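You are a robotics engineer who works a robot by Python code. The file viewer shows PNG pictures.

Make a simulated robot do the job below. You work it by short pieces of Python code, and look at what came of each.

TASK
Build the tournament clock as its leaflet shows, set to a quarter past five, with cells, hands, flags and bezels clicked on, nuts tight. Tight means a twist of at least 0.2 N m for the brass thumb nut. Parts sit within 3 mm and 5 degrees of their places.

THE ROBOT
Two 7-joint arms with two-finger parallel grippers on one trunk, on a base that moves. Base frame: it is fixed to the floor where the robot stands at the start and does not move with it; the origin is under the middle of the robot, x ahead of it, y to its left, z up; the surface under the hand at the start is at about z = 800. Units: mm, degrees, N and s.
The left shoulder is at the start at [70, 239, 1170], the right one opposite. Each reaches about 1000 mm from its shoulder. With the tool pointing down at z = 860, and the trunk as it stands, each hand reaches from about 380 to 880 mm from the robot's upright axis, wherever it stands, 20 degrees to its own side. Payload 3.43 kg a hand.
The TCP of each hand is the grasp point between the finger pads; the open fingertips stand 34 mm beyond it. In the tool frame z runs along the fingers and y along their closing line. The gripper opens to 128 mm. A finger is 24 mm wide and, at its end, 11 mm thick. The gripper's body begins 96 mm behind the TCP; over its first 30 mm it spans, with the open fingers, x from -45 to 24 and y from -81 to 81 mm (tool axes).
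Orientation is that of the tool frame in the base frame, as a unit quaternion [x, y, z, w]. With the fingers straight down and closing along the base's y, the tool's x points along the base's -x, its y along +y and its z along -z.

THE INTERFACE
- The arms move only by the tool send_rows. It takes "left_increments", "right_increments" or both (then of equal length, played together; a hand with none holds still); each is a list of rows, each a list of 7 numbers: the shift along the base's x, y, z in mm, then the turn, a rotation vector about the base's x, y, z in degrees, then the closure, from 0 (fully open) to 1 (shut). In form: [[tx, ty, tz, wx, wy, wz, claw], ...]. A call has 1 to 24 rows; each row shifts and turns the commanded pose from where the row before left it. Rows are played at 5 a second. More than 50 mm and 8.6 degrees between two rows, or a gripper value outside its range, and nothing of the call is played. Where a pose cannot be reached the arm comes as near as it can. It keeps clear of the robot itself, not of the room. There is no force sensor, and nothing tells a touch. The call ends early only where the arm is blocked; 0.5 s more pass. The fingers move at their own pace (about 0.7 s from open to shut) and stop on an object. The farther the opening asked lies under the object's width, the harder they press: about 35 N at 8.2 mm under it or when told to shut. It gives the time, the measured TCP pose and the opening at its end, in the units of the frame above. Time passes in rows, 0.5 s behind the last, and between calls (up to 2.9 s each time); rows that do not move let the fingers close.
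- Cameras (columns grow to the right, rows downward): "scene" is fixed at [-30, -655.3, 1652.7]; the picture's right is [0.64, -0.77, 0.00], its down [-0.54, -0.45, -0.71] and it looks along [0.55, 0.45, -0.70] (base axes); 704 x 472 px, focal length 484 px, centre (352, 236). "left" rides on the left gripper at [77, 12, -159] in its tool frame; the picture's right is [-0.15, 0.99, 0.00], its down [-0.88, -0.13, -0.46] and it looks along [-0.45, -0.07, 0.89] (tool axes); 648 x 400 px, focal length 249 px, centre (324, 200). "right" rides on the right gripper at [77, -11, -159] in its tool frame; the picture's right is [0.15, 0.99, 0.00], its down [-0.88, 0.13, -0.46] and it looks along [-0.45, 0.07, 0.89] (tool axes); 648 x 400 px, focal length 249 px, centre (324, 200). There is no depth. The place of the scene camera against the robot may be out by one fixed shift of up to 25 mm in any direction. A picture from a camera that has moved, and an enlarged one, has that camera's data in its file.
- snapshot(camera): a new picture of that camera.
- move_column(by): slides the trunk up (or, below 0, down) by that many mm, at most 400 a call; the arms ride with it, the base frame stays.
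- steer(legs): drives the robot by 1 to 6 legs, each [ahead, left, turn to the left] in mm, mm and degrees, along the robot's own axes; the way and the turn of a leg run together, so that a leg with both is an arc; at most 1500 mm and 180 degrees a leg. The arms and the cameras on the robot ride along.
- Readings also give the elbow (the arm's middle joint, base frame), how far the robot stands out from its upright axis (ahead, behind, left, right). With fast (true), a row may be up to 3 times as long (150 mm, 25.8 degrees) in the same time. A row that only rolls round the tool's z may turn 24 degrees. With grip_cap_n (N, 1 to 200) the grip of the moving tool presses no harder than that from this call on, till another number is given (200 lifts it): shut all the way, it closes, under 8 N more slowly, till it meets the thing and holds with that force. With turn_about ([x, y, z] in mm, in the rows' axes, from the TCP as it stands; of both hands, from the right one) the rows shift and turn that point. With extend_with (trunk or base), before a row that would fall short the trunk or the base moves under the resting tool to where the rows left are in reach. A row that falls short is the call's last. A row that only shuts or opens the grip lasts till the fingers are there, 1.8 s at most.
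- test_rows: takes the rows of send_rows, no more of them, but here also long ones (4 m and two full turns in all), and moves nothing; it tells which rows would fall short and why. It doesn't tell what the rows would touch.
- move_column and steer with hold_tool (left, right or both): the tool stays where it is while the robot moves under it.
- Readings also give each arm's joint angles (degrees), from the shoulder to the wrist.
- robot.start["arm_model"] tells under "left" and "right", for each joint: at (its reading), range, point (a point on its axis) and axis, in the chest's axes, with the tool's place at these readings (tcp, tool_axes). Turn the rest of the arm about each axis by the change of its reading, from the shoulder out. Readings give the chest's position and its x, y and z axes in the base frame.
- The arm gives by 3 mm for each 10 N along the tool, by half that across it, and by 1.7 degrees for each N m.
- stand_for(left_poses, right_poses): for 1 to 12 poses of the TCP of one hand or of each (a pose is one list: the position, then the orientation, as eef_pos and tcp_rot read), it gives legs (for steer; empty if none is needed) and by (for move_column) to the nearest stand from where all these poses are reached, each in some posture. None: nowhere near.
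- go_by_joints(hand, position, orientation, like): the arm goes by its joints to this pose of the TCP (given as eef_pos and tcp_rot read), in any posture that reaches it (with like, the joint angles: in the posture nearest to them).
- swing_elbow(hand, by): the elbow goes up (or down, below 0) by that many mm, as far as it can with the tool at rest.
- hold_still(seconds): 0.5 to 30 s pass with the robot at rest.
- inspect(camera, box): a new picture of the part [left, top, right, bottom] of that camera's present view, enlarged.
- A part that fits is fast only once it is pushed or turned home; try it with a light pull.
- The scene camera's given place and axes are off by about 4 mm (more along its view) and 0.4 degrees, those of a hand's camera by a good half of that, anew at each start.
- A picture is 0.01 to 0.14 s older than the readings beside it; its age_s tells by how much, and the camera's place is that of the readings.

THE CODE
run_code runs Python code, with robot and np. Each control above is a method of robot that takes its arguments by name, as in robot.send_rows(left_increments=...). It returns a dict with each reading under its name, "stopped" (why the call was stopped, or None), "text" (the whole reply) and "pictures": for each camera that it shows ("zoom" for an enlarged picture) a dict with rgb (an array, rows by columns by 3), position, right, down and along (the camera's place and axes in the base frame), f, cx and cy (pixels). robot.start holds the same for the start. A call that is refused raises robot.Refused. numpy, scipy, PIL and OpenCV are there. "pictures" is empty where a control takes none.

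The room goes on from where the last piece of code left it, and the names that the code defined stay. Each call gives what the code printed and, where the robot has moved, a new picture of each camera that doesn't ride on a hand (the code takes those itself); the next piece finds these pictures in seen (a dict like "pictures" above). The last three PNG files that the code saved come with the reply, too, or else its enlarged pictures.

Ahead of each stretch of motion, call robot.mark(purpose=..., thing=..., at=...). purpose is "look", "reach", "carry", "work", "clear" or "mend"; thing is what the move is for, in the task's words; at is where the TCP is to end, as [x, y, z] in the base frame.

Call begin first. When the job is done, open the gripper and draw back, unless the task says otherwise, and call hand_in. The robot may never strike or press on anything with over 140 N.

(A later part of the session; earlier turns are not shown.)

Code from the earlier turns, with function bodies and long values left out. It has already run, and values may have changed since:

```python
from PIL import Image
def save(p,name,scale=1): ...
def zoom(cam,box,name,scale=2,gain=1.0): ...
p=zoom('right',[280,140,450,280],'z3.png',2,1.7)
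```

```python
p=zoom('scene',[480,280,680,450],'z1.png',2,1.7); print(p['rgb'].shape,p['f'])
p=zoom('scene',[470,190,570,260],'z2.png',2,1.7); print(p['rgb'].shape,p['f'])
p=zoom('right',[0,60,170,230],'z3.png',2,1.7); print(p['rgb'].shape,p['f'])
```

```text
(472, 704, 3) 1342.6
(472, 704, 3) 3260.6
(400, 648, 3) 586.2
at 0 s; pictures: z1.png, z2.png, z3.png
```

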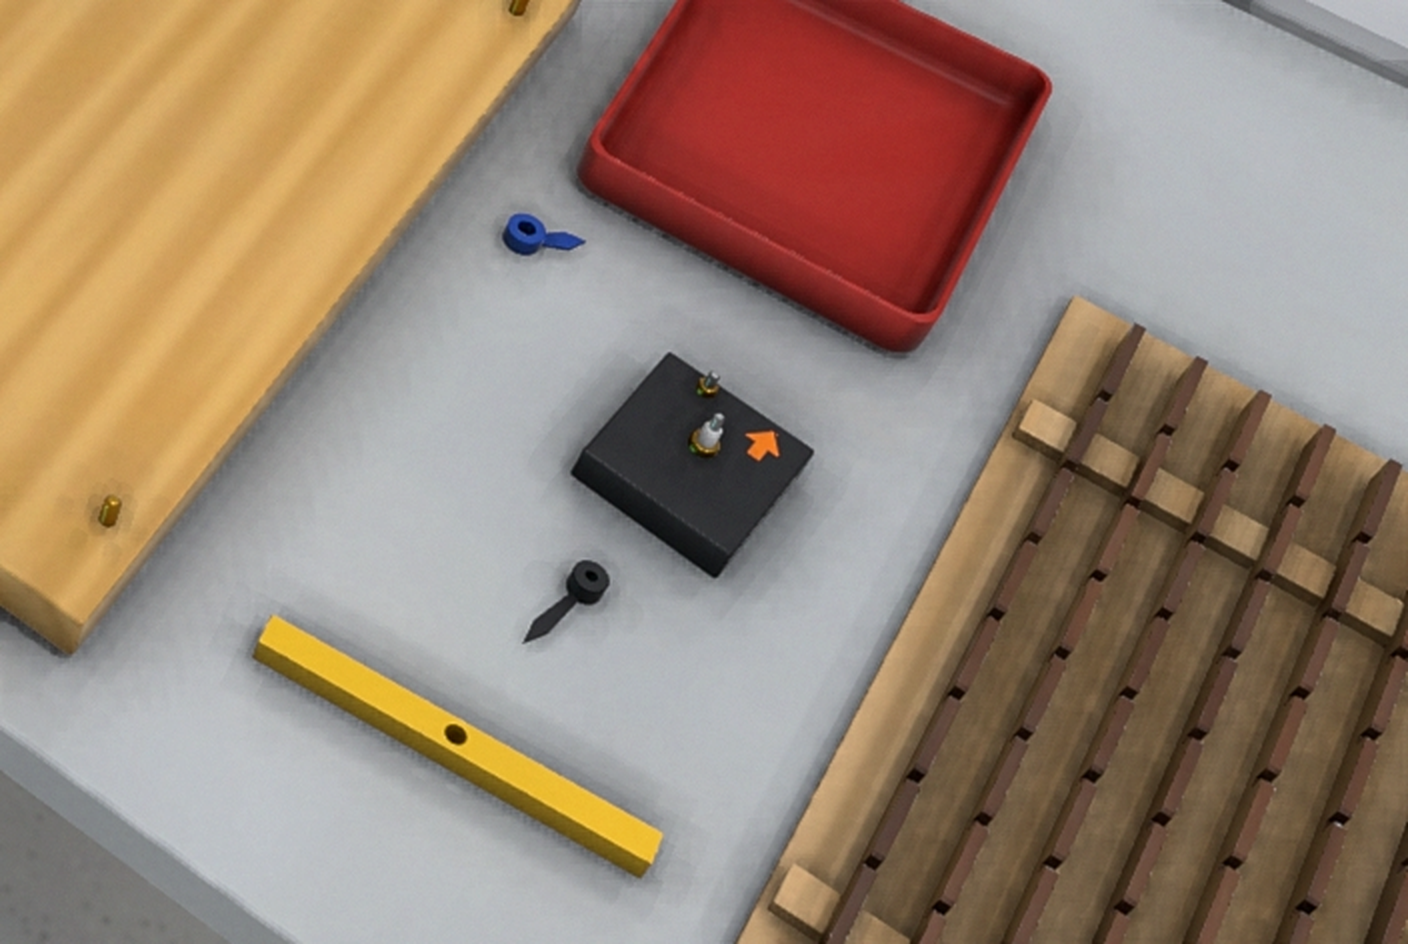

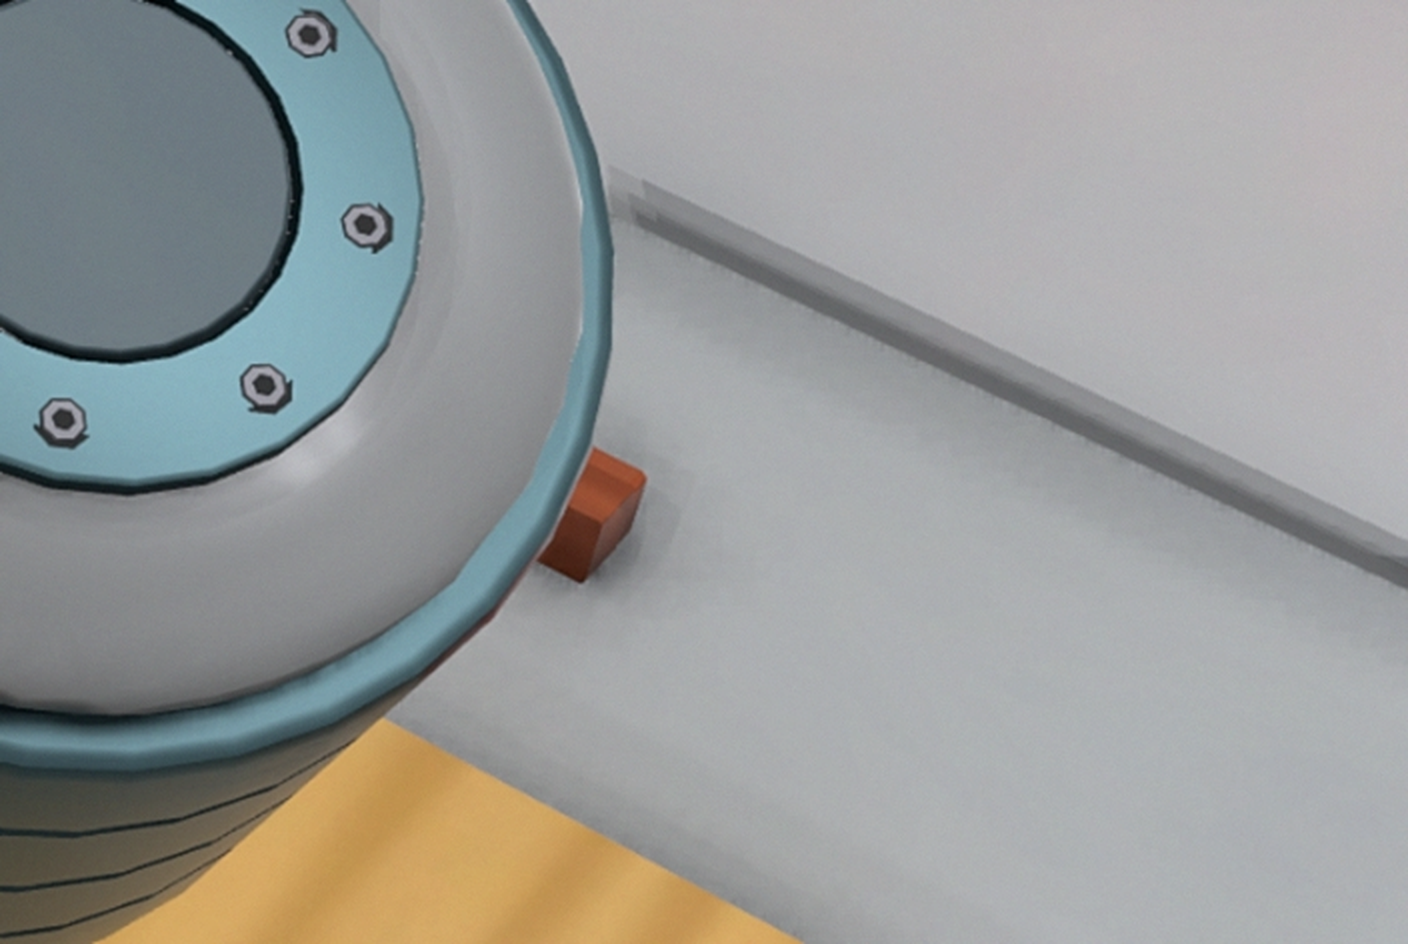

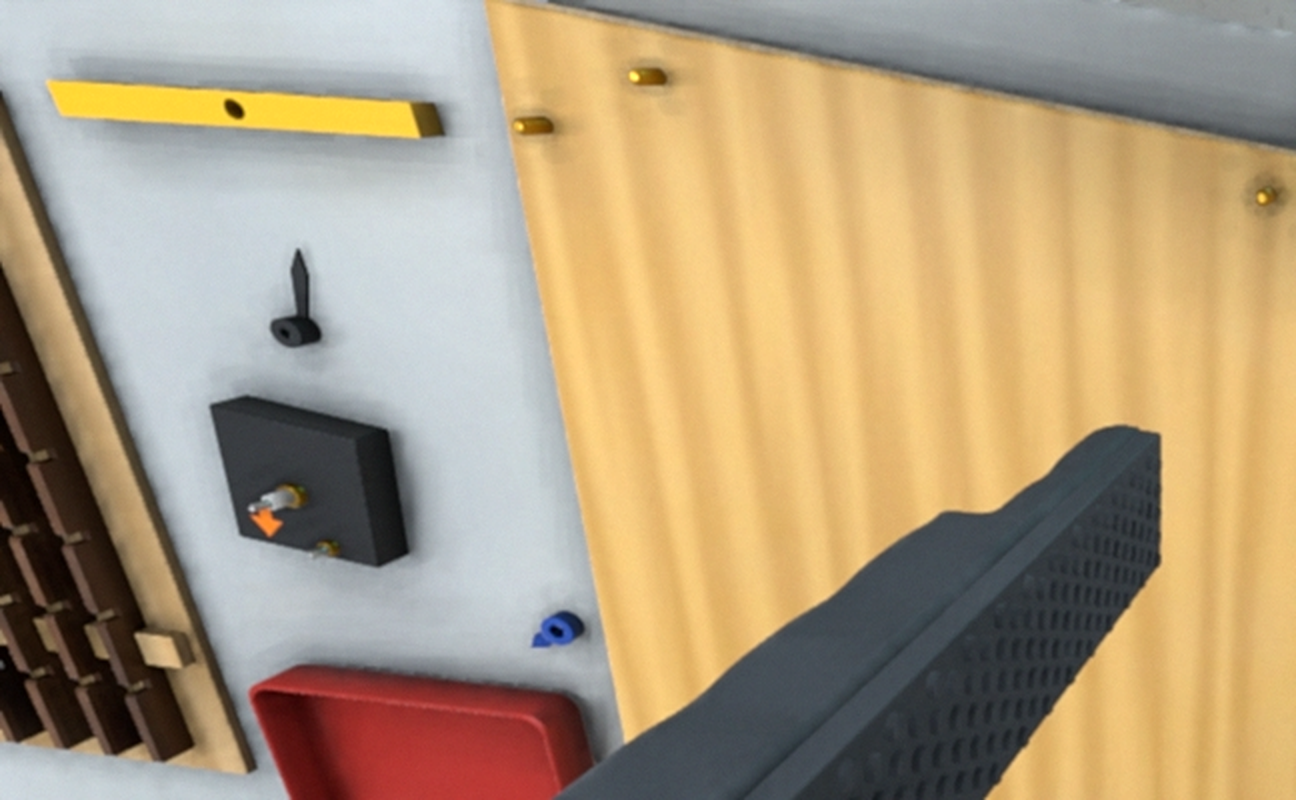

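```python
import time, cv2, pickle
from scipy.spatial.transform import Rotation as Rot
lib = r'''
import numpy as np, cv2
from PIL import Image, ImageDraw
from scipy.spatial.transform import Rotation as Rot
def camR(p): return np.array([p['right'],p['down'],p['along']],float)
def proj(p,X):
    X=np.asarray(X,float); c=(X-np.array(p['position']))@camR(p).T
    return np.stack([p['cx']+p['f']*c[...,0]/c[...,2], p['cy']+p['f']*c[...,1]/c[...,2]],-1)
def ray(p,u,v):
    d=np.array([(u-p['cx'])/p['f'],(v-p['cy'])/p['f'],1.0])@camR(p); return d/np.linalg.norm(d)
def onz(p,u,v,z):
    d=ray(p,u,v); o=np.array(p['position'],float); return o+d*(z-o[2])/d[2]
def tri(obs):
    A=np.zeros((3,3)); b=np.zeros(3)
    for p,u,v in obs:
        d=ray(p,u,v); M=np.eye(3)-np.outer(d,d); A+=M; b+=M@np.array(p['position'],float)
    X=np.linalg.solve(A,b)
    res=[np.linalg.norm(np.cross(X-np.array(p['position']),ray(p,u,v))) for p,u,v in obs]
    return X,res
def ortho(p,z,x0,x1,y0,y1,s):
    # picture: up=+x, left=+y ; s px per mm
    xs=x1-(np.arange(int((x1-x0)*s))+0.5)/s; ys=y1-(np.arange(int((y1-y0)*s))+0.5)/s
    Y,X=np.meshgrid(ys,xs); P=np.stack([X,Y,np.full_like(X,z)],-1)
    uv=proj(p,P)-0.5
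    return cv2.remap(p['rgb'],uv[...,0].astype(np.float32),uv[...,1].astype(np.float32),cv2.INTER_CUBIC)
def grid(a,x0,x1,y0,y1,s,step=50,gain=1.5,lines=True):
    im=Image.fromarray(np.clip(a.astype(float)*gain,0,255).astype(np.uint8)); d=ImageDraw.Draw(im,'RGBA')
    for x in np.arange(np.ceil(x0/step)*step,x1,step):
        r=(x1-x)*s
        d.line([(0,r),(im.width if lines else 12,r)],fill=(255,255,0,70 if lines else 255)); d.text((2,r+1),'%g'%x,fill=(255,255,0,255))
    for y in np.arange(np.ceil(y0/step)*step,y1,step):
        c=(y1-y)*s
        d.line([(c,0),(c,im.height if lines else 12)],fill=(0,255,255,70 if lines else 255)); d.text((c+2,2),'%g'%y,fill=(0,255,255,255))
    return im
'''
open('lib.py','w').write(lib); exec(lib)
def mosaic(cam,box,k):
    # high-res picture of the box at magnification k, assembled from enlarged pictures
    base=robot.snapshot(camera=cam); b=base['pictures'][cam]
    H,W=b['rgb'].shape[:2]
    l,t,r_,bt=[int(round(v)) for v in box]; l=max(l,0); t=max(t,0); r_=min(r_,W); bt=min(bt,H)
    out=np.zeros((int((bt-t)*k),int((r_-l)*k),3),np.float32); wt=np.zeros(out.shape[:2],np.float32)
    m=dict(b); m['f']=b['f']*k; m['cx']=(b['cx']-l)*k; m['cy']=(b['cy']-t)*k
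    tw,th=int(W/k),int(H/k)
    nx=max(1,int(np.ceil((r_-l-4)/(tw-4)))); ny=max(1,int(np.ceil((bt-t-4)/(th-4))))
    for i in range(nx):
        for j in range(ny):
            x=l+(r_-l-tw)*(i/(nx-1) if nx>1 else .5); y=t+(bt-t-th)*(j/(ny-1) if ny>1 else .5)
            x=int(min(max(round(x),0),W-tw)); y=int(min(max(round(y),0),H-th))
            z=robot.inspect(camera=cam,box=[x,y,x+tw,y+th])['pictures']['zoom']
            Kz=np.array([[z['f'],0,z['cx']-.5],[0,z['f'],z['cy']-.5],[0,0,1]]); Km=np.array([[m['f'],0,m['cx']-.5],[0,m['f'],m['cy']-.5],[0,0,1]])
            Hm=Km@camR(m)@np.linalg.inv(camR(z))@np.linalg.inv(Kz)
            hh,ww=z['rgb'].shape[:2]
            w=np.minimum.outer(np.minimum(np.arange(hh)+1,hh-np.arange(hh)),np.minimum(np.arange(ww)+1,ww-np.arange(ww))).astype(np.float32).clip(0,20)
            a=cv2.warpPerspective(z['rgb'].astype(np.float32),Hm,(out.shape[1],out.shape[0]),flags=cv2.INTER_CUBIC,borderMode=cv2.BORDER_REPLICATE)
            w=cv2.warpPerspective(w,Hm,(out.shape[1],out.shape[0]))
            out+=a*w[...,None]; wt+=w
    m['rgb']=np.clip(out/np.maximum(wt,1e-6)[...,None],0,255).astype(np.uint8)
    m['cam']=cam
    return m
t=time.time()
z=robot.inspect(camera='scene',box=[100,100,217,178]); print({k:v for k,v in z['pictures']['zoom'].items() if k!='rgb'}); print(z.keys())
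s=robot.snapshot(camera='scene'); print({k:v for k,v in s['pictures']['scene'].items() if k!='rgb'}); print(s.keys())
print(time.time()-t)
t=time.time()
S0=mosaic('scene',[90,0,704,472],3); print(time.time()-t)
Lm0=mosaic('left',[0,0,648,330],3); Rm0=mosaic('right',[0,0,648,400],3); print(time.time()-t)
B=(300,1000,-800,800,1.0)
grid(ortho(S0,800,*B),*B).save('o1.png'); grid(ortho(Lm0,800,*B),*B).save('o2.png'); grid(ortho(Rm0,800,*B),*B).save('o3.png')
```

```text
{'position': array([ -30. , -655.3, 1652.7]), 'right': array([ 0.6372, -0.7707,  0.    ]), 'down': array([-0.54  , -0.4464, -0.7136]), 'along': array([ 0.55  ,  0.4547, -0.7006]), 'f': 2909.6, 'cx': 1516.3, 'cy': 819.7, 'age_s': 0.034}
dict_keys(['stopped', 'text', '6.02 times; it has an f, cx and cy of its own', 'pictures'])
{'position': array([ -30. , -655.3, 1652.7]), 'right': array([ 0.6372, -0.7707,  0.    ]), 'down': array([-0.54  , -0.4464, -0.7136]), 'along': array([ 0.55  ,  0.4547, -0.7006]), 'f': 483.6, 'cx': 352.0, 'cy': 236.0, 'age_s': 0.034}
dict_keys(['stopped', 'text', 'taken', 'pictures'])
1.4533061981201172
10.734907865524292
29.102192878723145
at 0 s; pictures: o1.png, o2.png, o3.png
```

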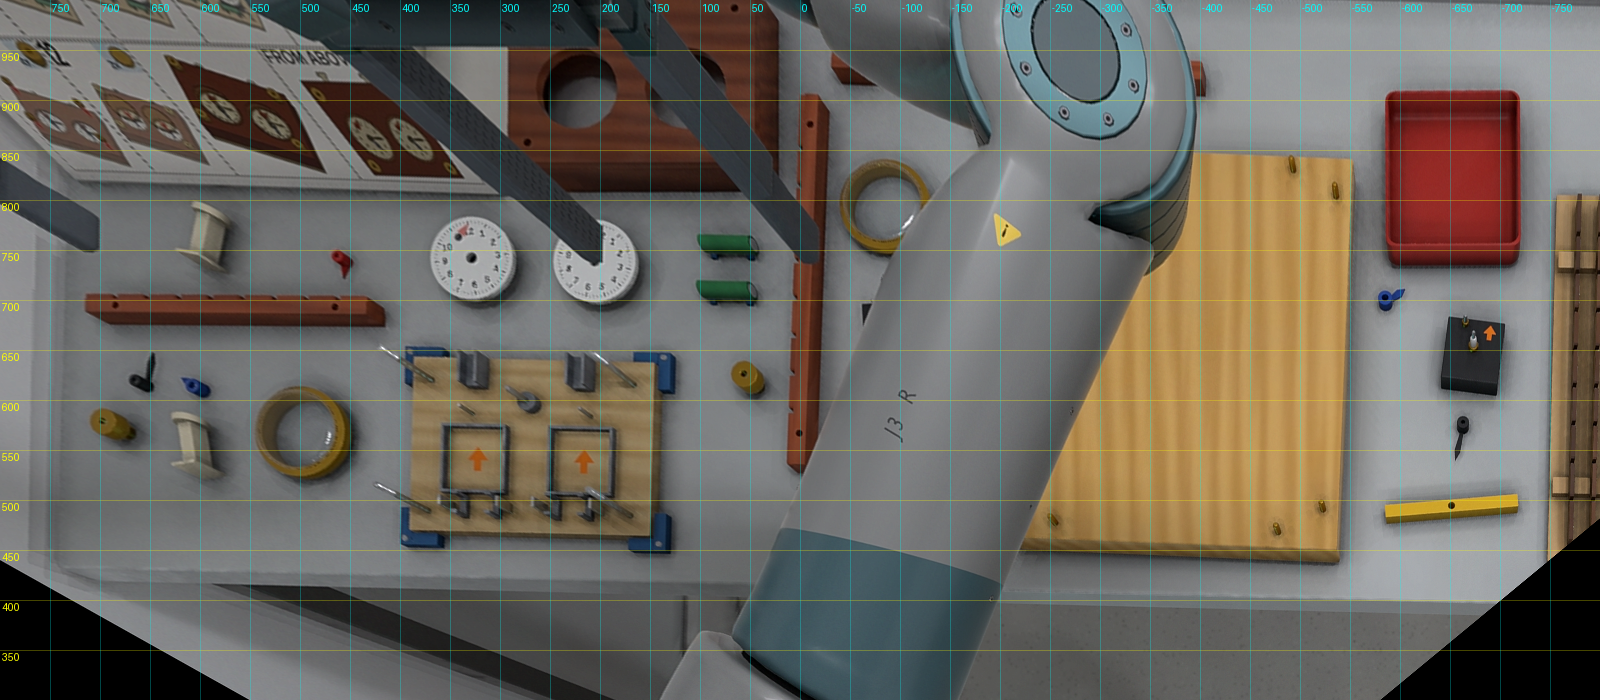

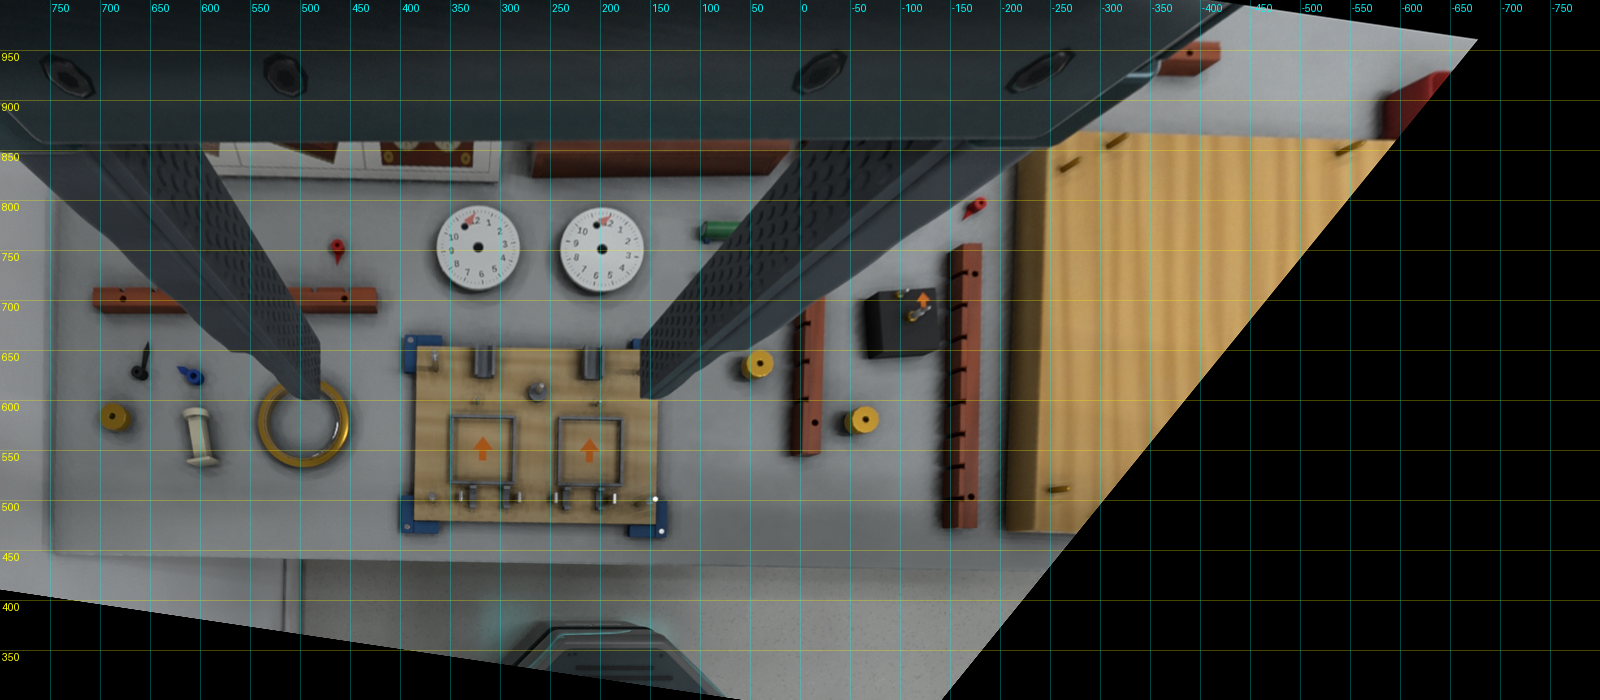

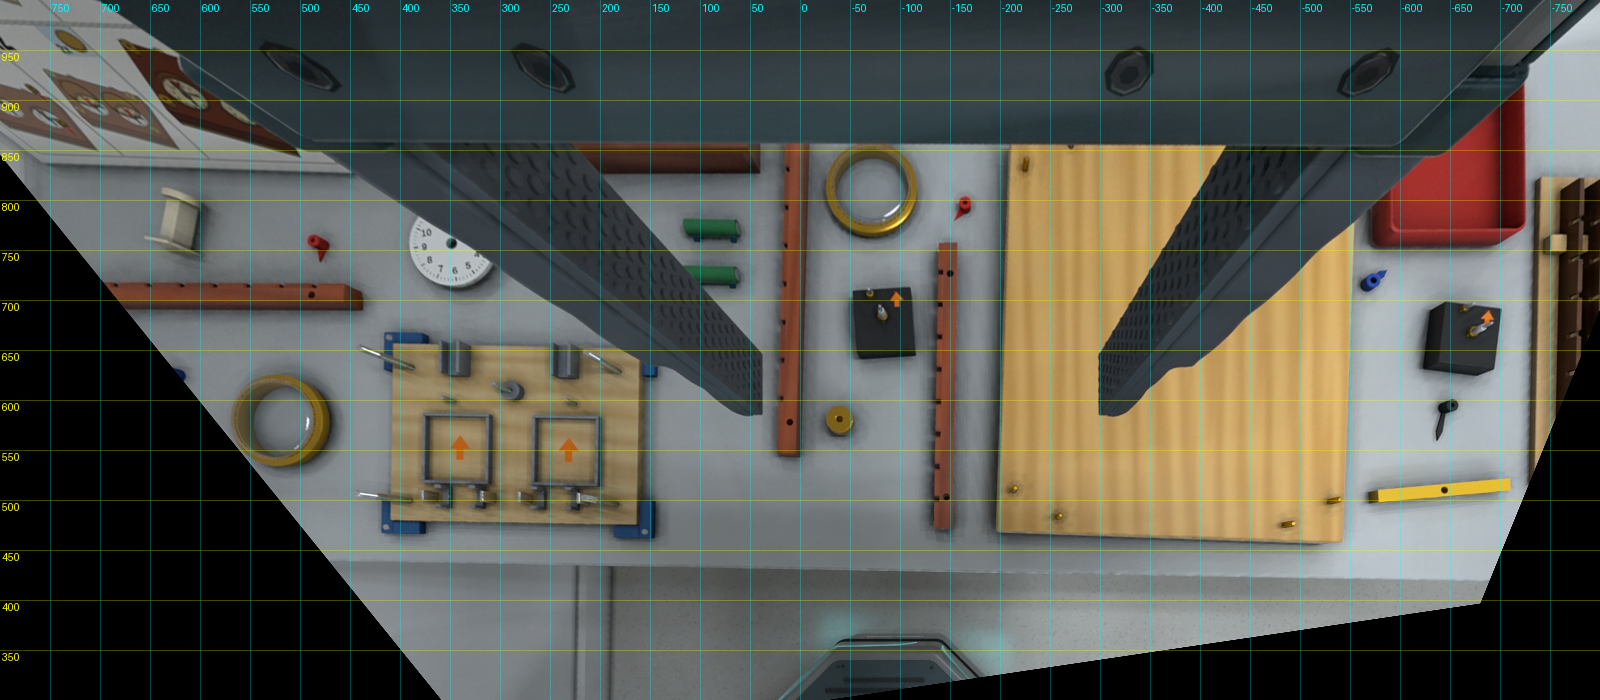

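```python
t=time.time()
S6=mosaic('scene',[130,100,410,250],6)
L6=mosaic('left',[100,70,540,270],6)
R6=mosaic('right',[280,90,648,300],6)
print(time.time()-t)
st0=robot.start
def tagpose(m,hand,r):
    m['tcp']=np.array(r[hand+'_eef_pos'],float); m['q']=np.array(r[hand+'_tcp_rot'],float); return m
tagpose(L6,'left',st0); tagpose(R6,'right',st0); tagpose(Lm0,'left',st0); tagpose(Rm0,'right',st0)
pickle.dump(dict(S0=S0,S6=S6,L6=L6,R6=R6,Lm0=Lm0,Rm0=Rm0),open('start.pkl','wb'))
B=(455,680,120,430,4.0)
grid(ortho(S6,818,*B),*B,step=10,lines=False).save('o1.png'); grid(ortho(L6,818,*B),*B,step=10,lines=False).save('o2.png'); grid(ortho(R6,818,*B),*B,step=10,lines=False).save('o3.png')
for m in (L6,R6):
    Rt=Rot.from_quat(m['q']).as_matrix(); print(Rt.T@(m['position']-m['tcp']), camR(m)@Rt)
```

```text
35.85116529464722
[  76.36483768   12.90492968 -157.84753516] [[-1.50657713e-01  9.88605285e-01  9.02642287e-04]
 [-8.79460798e-01 -1.33620722e-01 -4.56760361e-01]
 [-4.51404893e-01 -6.97026098e-02  8.89598695e-01]]
[  75.76150803  -13.7662094  -158.37091077] [[ 0.14422371  0.98948923 -0.00129784]
 [-0.87963277  0.12762659 -0.45817959]
 [-0.453193    0.06727697  0.88886094]]
at 0 s; pictures: o1.png, o2.png, o3.png
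```

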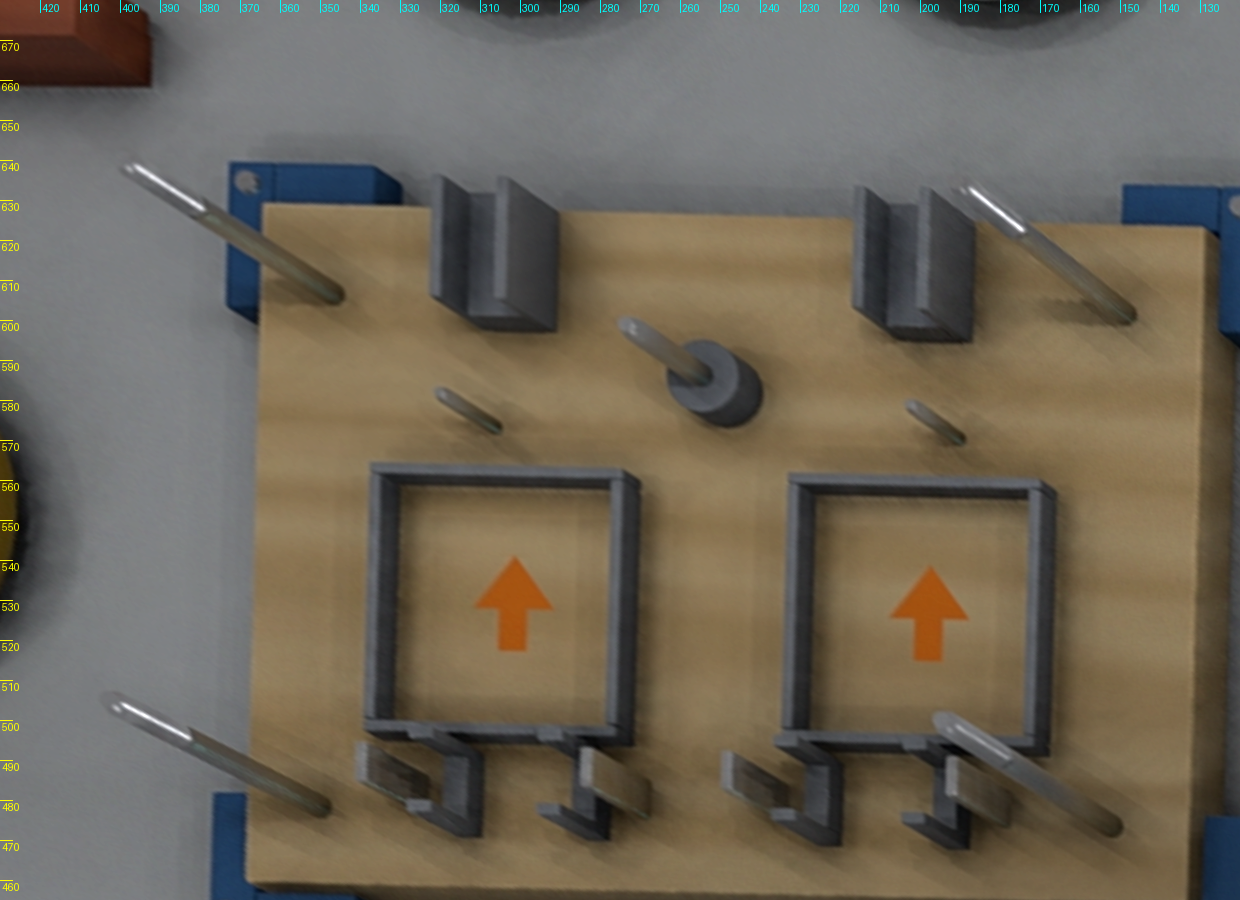

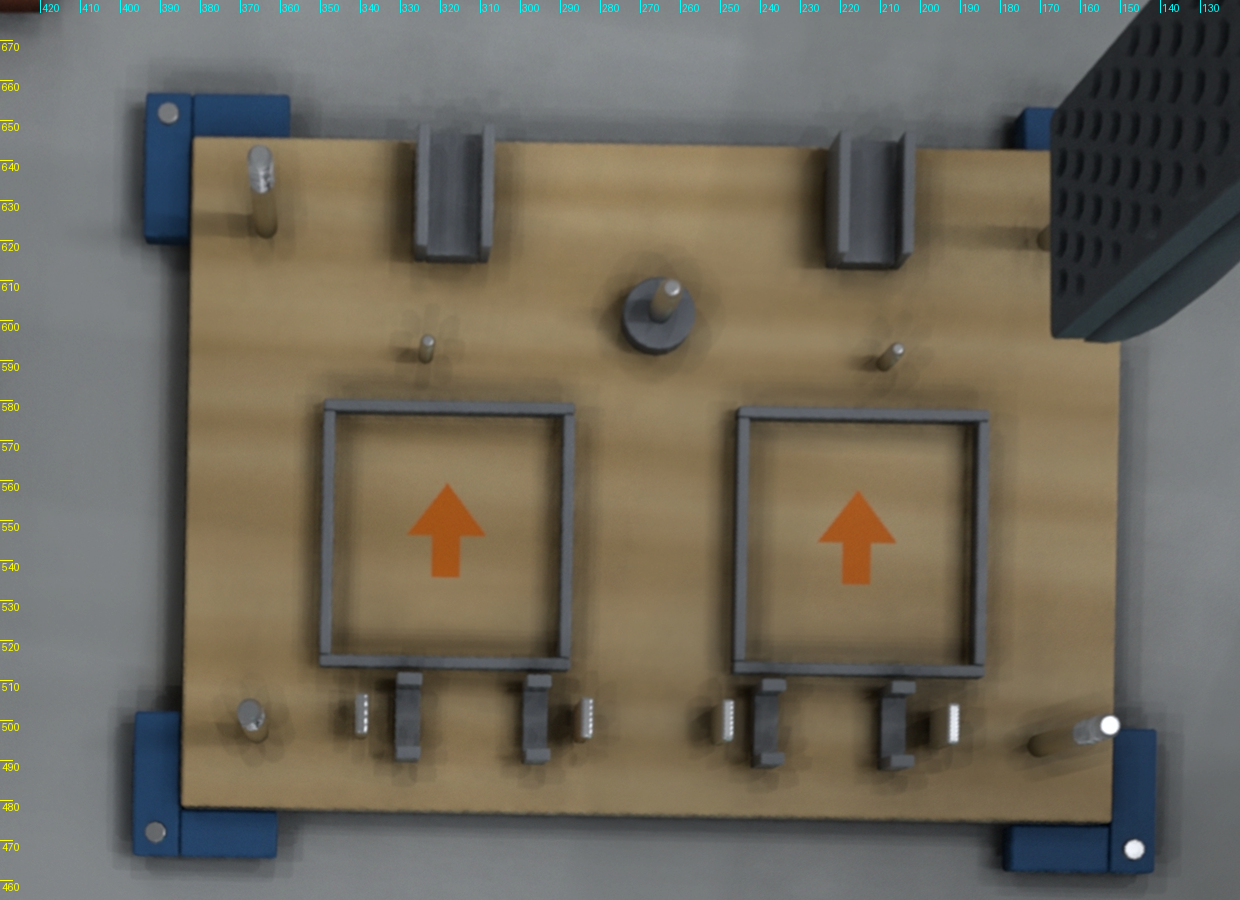

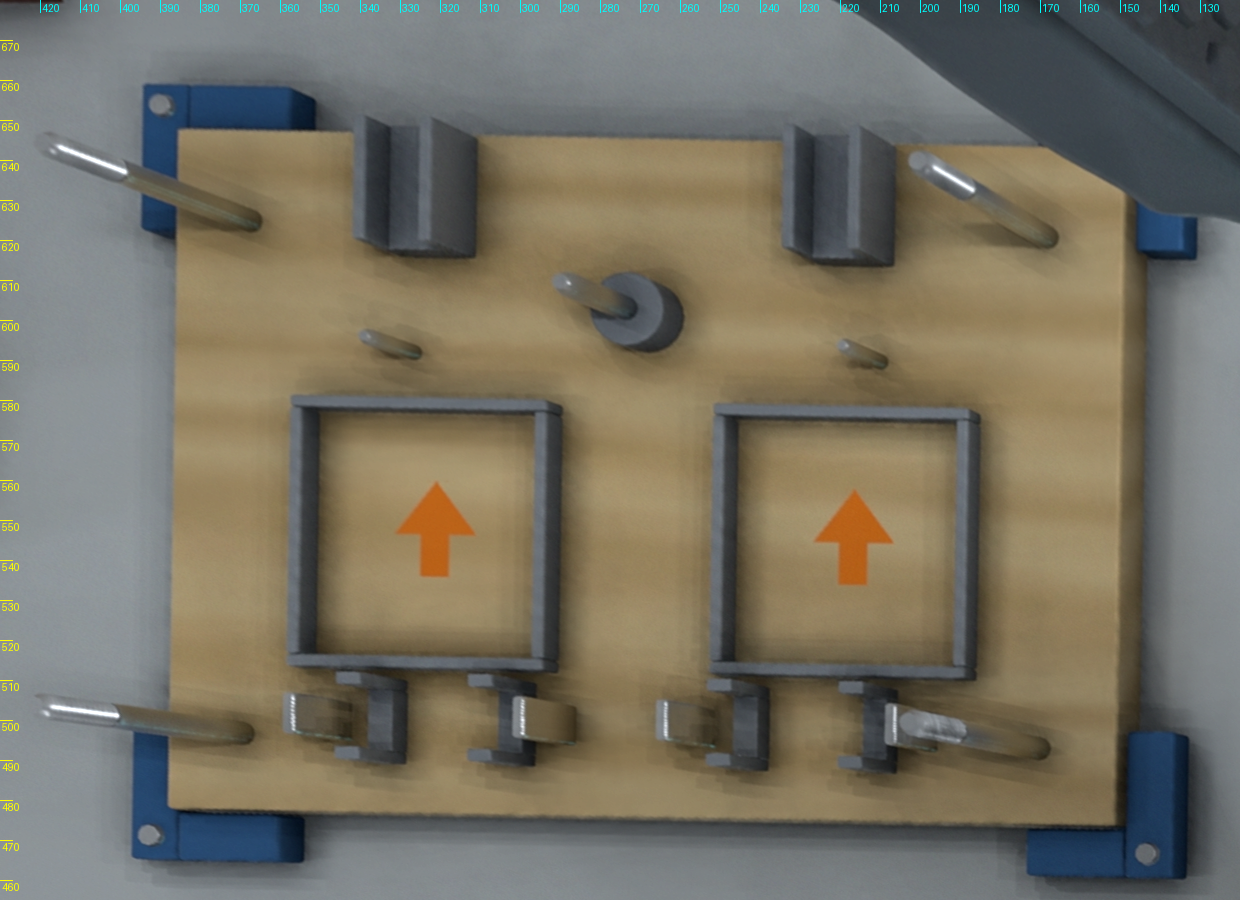

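```python
lib2=r'''
def opatch(p,X,half,s,yaw=0):
    n=int(round(2*half*s))|1
    g=(np.arange(n)-n//2)/s
    A,Bq=np.meshgrid(-g,-g,indexing='ij')
    c,sn=np.cos(np.radians(yaw)),np.sin(np.radians(yaw))
    P=np.stack([X[0]+c*A-sn*Bq,X[1]+sn*A+c*Bq,np.full_like(A,X[2])],-1)
    uv=proj(p,P)-0.5
    return cv2.remap(p['rgb'],uv[...,0].astype(np.float32),uv[...,1].astype(np.float32),cv2.INTER_CUBIC)
def nrm(a):
    a=a.astype(np.float32); return a/max(a.mean(),1)
def match(pr,Xr,p,X,half,search,s=5):
    T=nrm(opatch(pr,Xr,half,s)); I=nrm(opatch(p,X,half+search,s))
    T=cv2.GaussianBlur(T,(0,0),1.2); I=cv2.GaussianBlur(I,(0,0),1.2)
    c=cv2.matchTemplate(I,T,cv2.TM_CCOEFF_NORMED)
    i,j=np.unravel_index(c.argmax(),c.shape)
    def sub(a,b,d): 
        den=a-2*b+d
        return 0 if den==0 else .5*(a-d)/den
    if not(0<i<c.shape[0]-1 and 0<j<c.shape[1]-1): return None,0
    di=i+sub(*c[i-1:i+2,j])-(c.shape[0]-1)/2; dj=j+sub(*c[i,j-1:j+2])-(c.shape[1]-1)/2
    Y=np.array([X[0]-di/s,X[1]-dj/s,X[2]])
    return Y,float(c.max())
def adj(p,t,w):
    # shift t and turn w(deg) in camera axes
    q=dict(p); R=camR(p); q['position']=np.array(p['position'])+np.asarray(t)@R
    R2=Rot.from_rotvec(np.radians(w)).as_matrix()@R
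    q['right'],q['down'],q['along']=R2; return q
def sheet(tiles,ncol,gain=1.5,labels=None):
    h=max(t.shape[0] for t in tiles); w=max(t.shape[1] for t in tiles)
    nr=(len(tiles)+ncol-1)//ncol
    out=np.zeros((nr*(h+2),ncol*(w+2),3),np.uint8)
    for k,t in enumerate(tiles):
        r,c=divmod(k,ncol); out[r*(h+2):r*(h+2)+t.shape[0],c*(w+2):c*(w+2)+t.shape[1]]=np.clip(t.astype(float)*gain,0,255)
    im=Image.fromarray(out)
    if labels:
        d=ImageDraw.Draw(im)
        for k,l in enumerate(labels):
            r,c=divmod(k,ncol); d.text((c*(w+2)+2,r*(h+2)+2),str(l),fill=(255,255,0))
    return im
'''
open('lib2.py','w').write(lib2); exec(lib2)
# features picked in the z=800 top views: name: (z guess, half, {view:(x,y)})
F={
'arL':(817,13,{'L':(551,317),'R':(552,340),'S':(541,322)}),
'arR':(817,13,{'L':(549,211),'R':(551,231),'S':(539,216)}),
'scrFL':(817,4.5,{'L':(660,390),'R':(662,411),'S':(648,389)}),
'scrNL':(817,4.5,{'L':(473,393),'R':(473,414),'S':(461,392)}),
'scrNR':(817,4.5,{'L':(468,139),'R':(468,156),'S':(456,143)}),
'dialL':(815,22,{'L':(753,322),'R':(757,348),'S':(742,329)}),
'h1':(822,5,{'L':(702,456),'R':(705,489),'S':(693,465)}),
'h2':(822,5,{'L':(577,-15),'R':(578,10),'S':(567,1)}),
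'nutB':(825,8,{'L':(581,-66),'R':(580,-39)}),
'mv1':(822,7,{'L':(700,-123),'R':(701,-96)}),
'h3':(822,4,{'L':(503,-171),'R':(504,-146)}),
'h4':(822,4,{'L':(726,-175),'R':(727,-150)}),
'mv2':(822,7,{'R':(682,-688),'S':(667,-690)}),
'rock':(815,5,{'R':(510,-644),'S':(494,-651)}),
'dialR':(815,16,{'L':(751,198),'S':(738,205)}),
'nutA':(825,8,{'L':(637,40),'S':(626,56)}),
'nutC':(825,8,{'L':(584,688),'S':(579,698)}),
'h5':(822,5,{'L':(702,677),'S':(695,685)}),
}
V={'L':[L6,Lm0],'R':[R6,Rm0],'S':[S6,S0]}
def pickview(vs,X):
    for p in vs:
        u,v=proj(p,X); h,w=p['rgb'].shape[:2]
        if 40<u<w-40 and 40<v<h-40: return p
    return vs[-1]
def lift(p,X,z):
    o=np.array(p['position']); d=np.array(X,float)-o; return o+d*(z-o[2])/d[2]
obs={}; tiles=[]; labs=[]
for n,(z,half,d) in F.items():
    ks=list(d); ref=ks[0]
    Xr=lift(V[ref][0],[*d[ref],800],z); pr=pickview(V[ref],Xr)
    obs[n]={ref:Xr}; tiles.append(opatch(pr,Xr,14,4)); labs.append(n+ref)
    for k in ks[1:]:
        X=lift(V[k][0],[*d[k],800],z); p=pickview(V[k],X)
        Y,c=match(pr,Xr,p,X,half,5)
        print(n,k,None if Y is None else np.round(Y-X,1),round(c,2))
        if Y is not None: obs[n][k]=Y; tiles.append(opatch(p,Y,14,4)); labs.append(n+k)
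sheet(tiles,11,labels=labs).save('o1.png')
```

```text
arL R [-0.1 -0.3  0. ] 0.99
arL S [-0.5  0.   0. ] 0.99
arR R [-1.3  0.8  0. ] 1.0
arR S [-1.1  0.6  0. ] 0.99
scrFL R [0.6 0.4 0. ] 0.86
scrFL S [0.8 1.6 0. ] 0.81
scrNL R [0.  0.2 0. ] 0.9
scrNL S [0.8 3.2 0. ] 0.84
scrNR R [-0.5  0.   0. ] 0.9
scrNR S [-0.8 -0.8  0. ] 0.84
dialL R [-0.4  0.8  0. ] 0.46
dialL S [0.7 0.  0. ] 0.96
h1 R [ 0.8 -0.1  0. ] 0.99
h1 S [1.  0.8 0. ] 0.99
h2 R [-0.6  0.1  0. ] 0.99
h2 S [-0.5 -0.1  0. ] 0.99
nutB R [ 1.3 -0.7  0. ] 0.95
mv1 R [-0.4 -0.4  0. ] 0.95
h3 R [-1.3 -0.3  0. ] 0.92
h4 R [-0.5 -0.1  0. ] 0.98
mv2 S [ 0.1 -0.2  0. ] 0.85
rock S [ 0.5 -0.1  0. ] 0.99
dialR S [1.9 0.4 0. ] 0.41
nutA S [0.6 0.3 0. ] 0.95
nutC S [0.3 0.2 0. ] 0.94
h5 S [0.7 0.1 0. ] 0.98
at 0 s; pictures: o1.png
```

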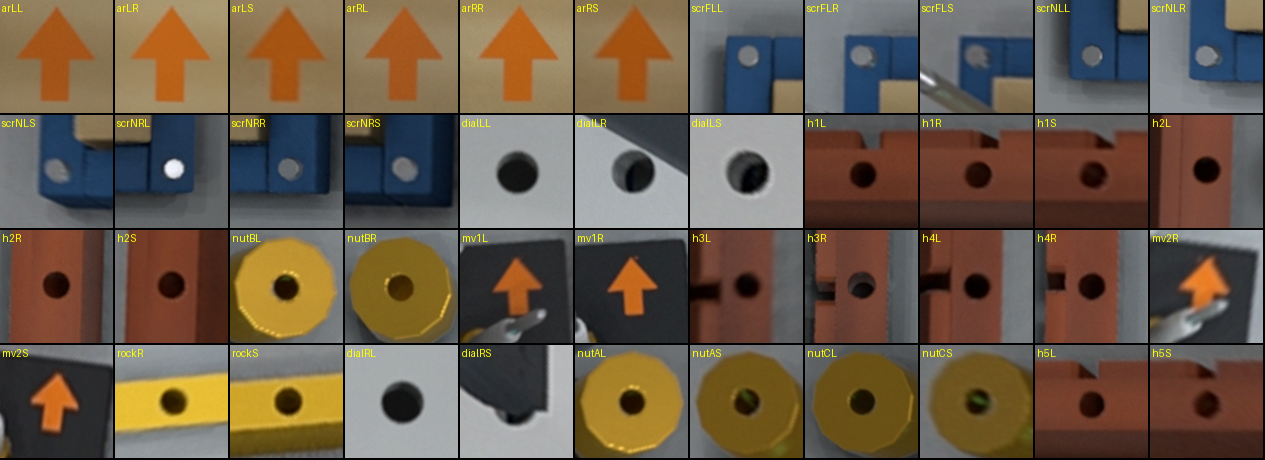

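```python
from scipy.optimize import least_squares
del obs['dialR']; del obs['dialL']['R']; del obs['scrFL']['S']; del obs['scrNL']['S']
cams={'L':L6,'R':R6,'S':S6}
names=list(obs)
pix={n:{k:proj(cams[k],X) for k,X in obs[n].items()} for n in names}
groups=[['arL','arR'],['h1','h2','h3','h4','h5'],['nutA','nutB','nutC'],['mv1','mv2'],['scrFL','scrNL','scrNR']]
def unpack(x):
    c={k:adj(cams[k],x[6*i:6*i+3],x[6*i+3:6*i+6]) for i,k in enumerate('LRS')}
    P=dict(zip(names,x[18:].reshape(-1,3))); return c,P
def res(x,show=False):
    c,P=unpack(x); r=[]
    for n in names:
        for k,uv in pix[n].items():
            e=(proj(c[k],P[n])-uv)/c[k]['f']*np.linalg.norm(P[n]-c[k]['position']); r+=list(e/0.2)
            if show: print(n,k,np.round(e,2))
    for g in groups:
        z=np.array([P[n][2] for n in g]); r+=list((z-z.mean())/0.2)
    r+=list(x[0:3]/1.5)+list(x[3:6]/0.2)+list(x[6:9]/1.5)+list(x[9:12]/0.2)+list(x[12:15]/15)+list(x[15:18]/0.35)
    return np.array(r)
x0=np.r_[np.zeros(18),np.concatenate([list(obs[n].values())[0] for n in names])]
sol=least_squares(res,x0); print(sol.cost); print(np.round(sol.x[:18].reshape(3,6),2))
c,P=unpack(sol.x); res(sol.x,True)
for n in names: print(n,np.round(P[n],1))
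print(c['S']['position'])
```

```text
6.408521801159699
[[  0.3    0.17  -1.58  -0.04  -0.07  -0.16]
 [ -0.53  -0.45   1.37  -0.15   0.36   0.08]
 [  5.29 -12.6   21.53  -0.1    0.21   0.25]]
arL L [-0.   -0.04]
arL R [-0.03  0.01]
arL S [-0.02 -0.05]
arR L [0.   0.02]
arR R [ 0.02 -0.  ]
arR S [0.01 0.03]
scrFL L [-0.02 -0.01]
scrFL R [0.01 0.02]
scrNL L [-0.    0.07]
scrNL R [ 0.02 -0.05]
scrNR L [ 0.04 -0.08]
scrNR R [-0.03  0.  ]
scrNR S [ 0.05 -0.03]
dialL L [-0.    0.05]
dialL S [-0.03  0.04]
h1 L [0.01 0.05]
h1 R [-0.04 -0.01]
h1 S [-0.07  0.  ]
h2 L [-0.04  0.03]
h2 R [0.08 0.03]
h2 S [0.01 0.06]
nutB L [0.   0.02]
nutB R [ 0.01 -0.02]
mv1 L [-0.   -0.04]
mv1 R [-0.01  0.05]
h3 L [-0.02 -0.  ]
h3 R [0.02 0.02]
h4 L [ 0.03 -0.01]
h4 R [-0.03 -0.01]
mv2 R [ 0.01 -0.03]
mv2 S [ 0.02 -0.03]
rock R [-0.01  0.01]
rock S [-0.02  0.01]
nutA L [-0.    0.01]
nutA S [-0.01  0.01]
nutC L [ 0.01 -0.03]
nutC S [ 0.04 -0.01]
h5 L [ 0.   -0.02]
h5 S [ 0.02 -0.02]
arL [547.9 319.  811.4]
arR [545.7 215.3 811.4]
scrFL [656.  390.4 808.8]
scrNL [472.  393.7 808.8]
scrNR [466.4 144.  808.9]
dialL [743.6 323.6 814.5]
h1 [692.9 453.4 817.4]
h2 [570.9  -0.9 817.3]
nutB [574.3 -49.  818.4]
mv1 [ 688.3 -103.5  818.7]
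h3 [ 499.1 -150.8  817.3]
h4 [ 713.9 -154.9  817.4]
mv2 [ 671.5 -673.5  818.7]
rock [ 506.6 -636.3  813.2]
nutA [628.4  52.7 818.4]
nutC [579.1 677.6 818.4]
h5 [693.5 667.4 817.3]
[  -7.98165629 -643.95982475 1646.60593885]
at 0 s; pictures: none, as the robot has not moved
```

```python
lib3=r'''
R0m=np.diag([-1.,1.,-1.])
def Ryaw(yaw,tilt=None):
    R=Rot.from_euler('z',yaw,degrees=True)*Rot.from_matrix(R0m)
    if tilt is not None: R=Rot.from_rotvec(np.radians(tilt))*R
    return R
def clos(w): return float(np.clip(1-w/128.0,0,1))
def yawtilt(q):
    M=Rot.from_quat(q).as_matrix(); yaw=np.degrees(np.arctan2(-M[1,0],-M[0,0]))
    tl=np.degrees((Rot.from_quat(q)*Ryaw(yaw).inv()).as_rotvec()); return yaw,tl
def mkrows(p0,R0_,c0,poses):
    rows=[]; p=np.array(p0,float); R=R0_
    for pp,RR,cc in poses:
        w=np.degrees((RR*R.inv()).as_rotvec()); rows.append([float(v) for v in np.r_[np.array(pp)-p,w,cc]]); p=np.array(pp,float); R=RR
    return rows
def path(start,wps,vmax=42,wmax=8.0,blend=25,n=None,ease=True):
    # start,wps: (x,y,z,yaw,width); rounded corners, eased ends
    W=np.array([start]+list(wps),float)
    pts=[W[0]]
    for i in range(1,len(W)-1):
        a,b,c=W[i-1],W[i],W[i+1]
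        la,lc=np.linalg.norm((a-b)[:3]),np.linalg.norm((c-b)[:3])
        if la<1e-6 or lc<1e-6 or blend<=0: pts.append(b); continue
        A=b+(a-b)*min(blend/la,.45); C=b+(c-b)*min(blend/lc,.45)
        for t in np.linspace(0,1,9): pts.append((1-t)**2*A+2*t*(1-t)*b+t*t*C)
    pts.append(W[-1]); pts=np.array(pts)
    d=np.diff(pts,axis=0); cost=np.maximum(np.linalg.norm(d[:,:3],axis=1)/vmax,np.abs(d[:,3])/wmax)+1e-9
    s=np.r_[0,np.cumsum(cost)]; T=s[-1]
    if n is None: n=max(1,int(np.ceil(T+(1.7 if ease and T>1 else 0))))
    sp=np.ones(n)
    if ease and n>=4: sp[0]=.45; sp[-1]=.25; sp[-2]=.65
    elif ease and n>=2: sp[-1]=.5
    u=np.cumsum(sp)/sp.sum()*T
    return np.stack([np.interp(u,s,pts[:,k]) for k in range(5)],1)
'''
open('lib3.py','w').write(lib3); exec(lib3)
for hand,p0,targets in (('right',st0['right_eef_pos'],[(655,-665,841,-6),(506,-636,838,4),(590,268,850,0),(546,215,852,0),(548,319,852,0),(690,-85,841,0),(915,150,860,0),(800,-75,840,0)]),
                        ('left',st0['left_eef_pos'],[(720,85,838,90),(765,85,838,90),(500,319,850,90),(500,215,850,90),(665,-85,841,0),(915,150,860,0),(800,-75,840,0),(790,-165,836,0),(770,595,840,0),(580,677,840,0)])):
    for T in targets:
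        rows=[[T[0]-p0[0],T[1]-p0[1],T[2]-p0[2],0,0,T[3],0]]
        r=robot.test_rows(**{hand+'_increments':rows}); print(hand,T,r['text'])
```

```text
right (655, -665, 841, -6) right hand would fall short: row 1 (row 1: joint 7 at its end (1 is at the shoulder); short by 56.0 mm and 0.0 degrees; another posture of the arm reaches the last pose; with extend_with the robot looks for a place from which the rows are in reach)
right (506, -636, 838, 4) right hand would fall short: row 1 (row 1: joint 7 at its end (1 is at the shoulder); short by 13.0 mm and 1.0 degrees; another posture of the arm reaches the last pose; with extend_with the robot looks for a place from which the rows are in reach)
right (590, 268, 850, 0) every row is in reach
right (546, 215, 852, 0) every row is in reach
right (548, 319, 852, 0) right hand would fall short: row 1 (row 1: the arm would meet the other arm; short by 123.0 mm and 0.0 degrees; no clear posture reaches the last pose from here; it does with the base 0.0 mm ahead and 100.0 to the left; it does with the tool turned by [30.0, 0.0, 0.0] degrees about the base axes; with extend_with the robot looks for a place from which the rows are in reach)
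right (690, -85, 841, 0) every row is in reach
right (915, 150, 860, 0) right hand would fall short: row 1 (row 1: the arm is stretched; short by 185.0 mm and 0.0 degrees; no clear posture reaches the last pose from here; it does with the base 300.0 mm ahead and 0.0 to the left; with extend_with the robot looks for a place from which the rows are in reach)
right (800, -75, 840, 0) every row is in reach
left (720, 85, 838, 90) every row is in reach
left (765, 85, 838, 90) every row is in reach
left (500, 319, 850, 90) every row is in reach
left (500, 215, 850, 90) every row is in reach
left (665, -85, 841, 0) every row is in reach
left (915, 150, 860, 0) left hand would fall short: row 1 (row 1: the arm is stretched; short by 98.0 mm and 0.0 degrees; no clear posture reaches the last pose from here; it does with the base 200.0 mm ahead and 0.0 to the left; with extend_with the robot looks for a place from which the rows are in reach)
left (800, -75, 840, 0) left hand would fall short: row 1 (row 1: the arm is stretched; short by 41.0 mm and 0.0 degrees; no clear posture reaches the last pose from here; it does with the base 100.0 mm ahead and 0.0 to the left; it does with the tool turned by [0.0, -30.0, 0.0] degrees about the base axes; with extend_with the robot looks for a place from which the rows are in reach)
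left (790, -165, 836, 0) left hand would fall short: row 1 (row 1: joint 2 at its end (1 is at the shoulder); short by 81.0 mm and 0.0 degrees; no clear posture reaches the last pose from here; it does with the base 200.0 mm ahead and 0.0 to the left; with extend_with the robot looks for a place from which the rows are in reach)
left (770, 595, 840, 0) left hand would fall short: row 1 (row 1: joint 7 at its end (1 is at the shoulder); short by 106.0 mm and 0.0 degrees; no clear posture reaches the last pose from here; it does with the base 100.0 mm ahead and 0.0 to the left; it does with the tool turned by [21.0, -21.0, 0.0] degrees about the base axes; with extend_with the robot looks for a place from which the rows are in reach)
left (580, 677, 840, 0) left hand would fall short: row 1 (row 1: joint 7 at its end (1 is at the shoulder); short by 61.0 mm and 1.0 degrees; another posture of the arm reaches the last pose; with extend_with the robot looks for a place from which the rows are in reach)
at 0 s; pictures: scene
```

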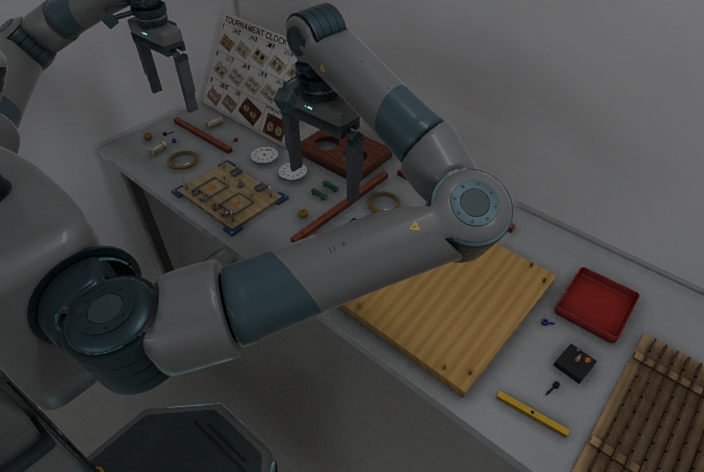

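```python
LOG=[]; last=dict(st0)
cmd={h:dict(p=np.array(st0[h+'_eef_pos'],float),R=Rot.from_quat(st0[h+'_tcp_rot']),yaw=0.0,w=128.0) for h in ('left','right')}
def rows_for(hand,P,tilt=None):
    c=cmd[hand]; return mkrows(c['p'],c['R'],None,[(q[:3],Ryaw(q[3],tilt),clos(q[4])) for q in P])
def plan(hand,wps,**kw):
    c=cmd[hand]; return path([*c['p'],c['yaw'],c['w']],wps,**kw)
def report(r,hands=('left','right')):
    for h in hands:
        y,tl=yawtilt(r[h+'_tcp_rot'])
        print('t=%.1f'%r['time'],h,'tcp',r[h+'_eef_pos'],'err',np.round(np.array(r[h+'_eef_pos'])-cmd[h]['p'],1),'yaw %.2f'%y,'tilt',np.round(tl[:2],2),'w',r[h+'_gripper_width'],'j',r[h+'_joint angles'])
    if r.get('stopped'): print('STOPPED',r['stopped'])
def play(plans,test=True,tilt=None,quiet=False,**kw):
    global last
    n=max(len(P) for P in plans.values())
    plans={h:np.vstack([P]+[P[-1:]]*(n-len(P))) for h,P in plans.items()}
    for a in range(0,n,24):
        args={h+'_increments':rows_for(h,P[a:a+24],tilt) for h,P in plans.items()}
        if test:
            t=robot.test_rows(**args)
            if 'every row is in reach' not in t['text'] or 'fall short' in t['text']:
                print('NOT PLAYED',t['text']); return None
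        r=robot.send_rows(**args,**kw); last=r
        for h,P in plans.items():
            q=P[a:a+24][-1]; cmd[h].update(p=q[:3].copy(),R=Ryaw(q[3],tilt),yaw=float(q[3]),w=float(q[4]))
        LOG.append({k:v for k,v in r.items() if k!='pictures'})
        if r.get('stopped'): report(r,list(plans)); print(r['text']); return r
    if not quiet: report(r,list(plans))
    return r
P=plan('right',[(655,-665,990,-186,90)],wmax=8.4)
print(len(P))
robot.mark(purpose='reach',thing='clock movement (far right)',at=[655,-665,990])
r=play({'right':P})
if r: print(r['text'])
```

```text
24
t=6.2 right tcp [656.2, -667.5, 989.8] err [ 1.2 -2.5 -0.2] yaw 174.27 tilt [-0. -0.] w 89.8 j [98.3, 57.6, -94.9, 49.1, -88.0, 94.4, -2.8]
time: 6.2
left_eef_pos: [518.8, 334.5, 1111.5]
left_tcp_rot: [-0.002, 1.0, 0.0, -0.001]
left_gripper_width: 127.8
left_joint angles: [93.7, 55.9, -64.5, 111.7, -76.6, 115.5, -120.7]
left_elbow: [331.2, 576.9, 1197.7]
right_eef_pos: [656.2, -667.5, 989.8]
right_tcp_rot: [0.999, -0.05, 0.0, 0.0]
right_gripper_width: 89.8
right_joint angles: [98.3, 57.6, -94.9, 49.1, -88.0, 94.4, -2.8]
right_elbow: [325.9, -585.7, 1202.2]
right joints allow a turn about the tool's z of: [170.0, -170.0]
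trunk travel left (down, up): [-650.0, 290.0]
robot x, y, heading: [-2.1, 0.1, 0.2]
stands out: [757.0, 299.0, 660.0, 734.0]
chest position: [3.7, -0.9, 1167.9]
chest axes: [[1.0, 0.0, -0.0038], [0.0, 1.0, 0.0007], [0.0038, -0.0007, 1.0]]
at 6 s; pictures: scene
```

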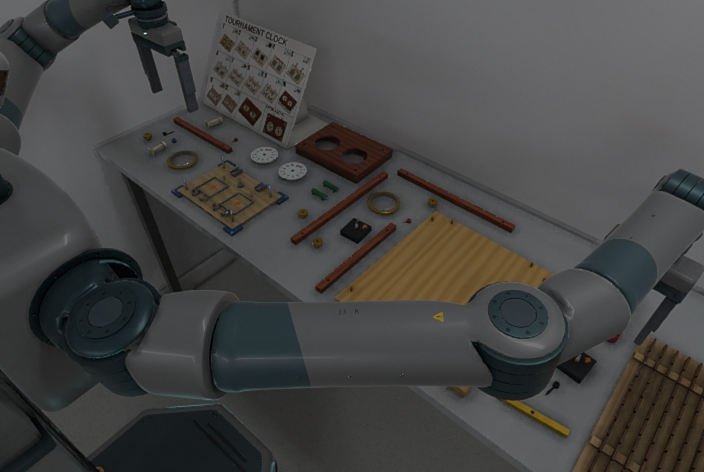

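```python
Sraw=mosaic('scene',[130,0,460,270],6)
SC=[sol.x[12:15].copy(),sol.x[15:18].copy()]
S1=adj(Sraw,*SC)
Rh1=tagpose(mosaic('right',[0,0,648,330],3),'right',last)
Rh1z=tagpose(mosaic('right',[170,40,480,270],6),'right',last)
Rt=Rot.from_quat(Rh1['q']).as_matrix(); print(Rt.T@(Rh1['position']-Rh1['tcp']), camR(Rh1)@Rt)
pickle.dump(dict(Sraw=Sraw,Rh1=Rh1,Rh1z=Rh1z),open('p1.pkl','wb'))
Image.fromarray(np.clip(Sraw['rgb'][:920,400:1160]*1.5,0,255).astype(np.uint8)).save('o1.png')
B=(420,1040,-260,740,1.5)
grid(ortho(S1,810,*B),*B).save('o2.png')
save(Rh1,'o3.png',0.7)
```

```text
[  77.63910111  -10.50475982 -160.3       ] [[ 0.14640576  0.98922504  0.0036    ]
 [-0.87933822  0.13176037 -0.4575    ]
 [-0.45309788  0.06376045  0.8892    ]]
at 6 s; pictures: o1.png, o2.png, o3.png
```

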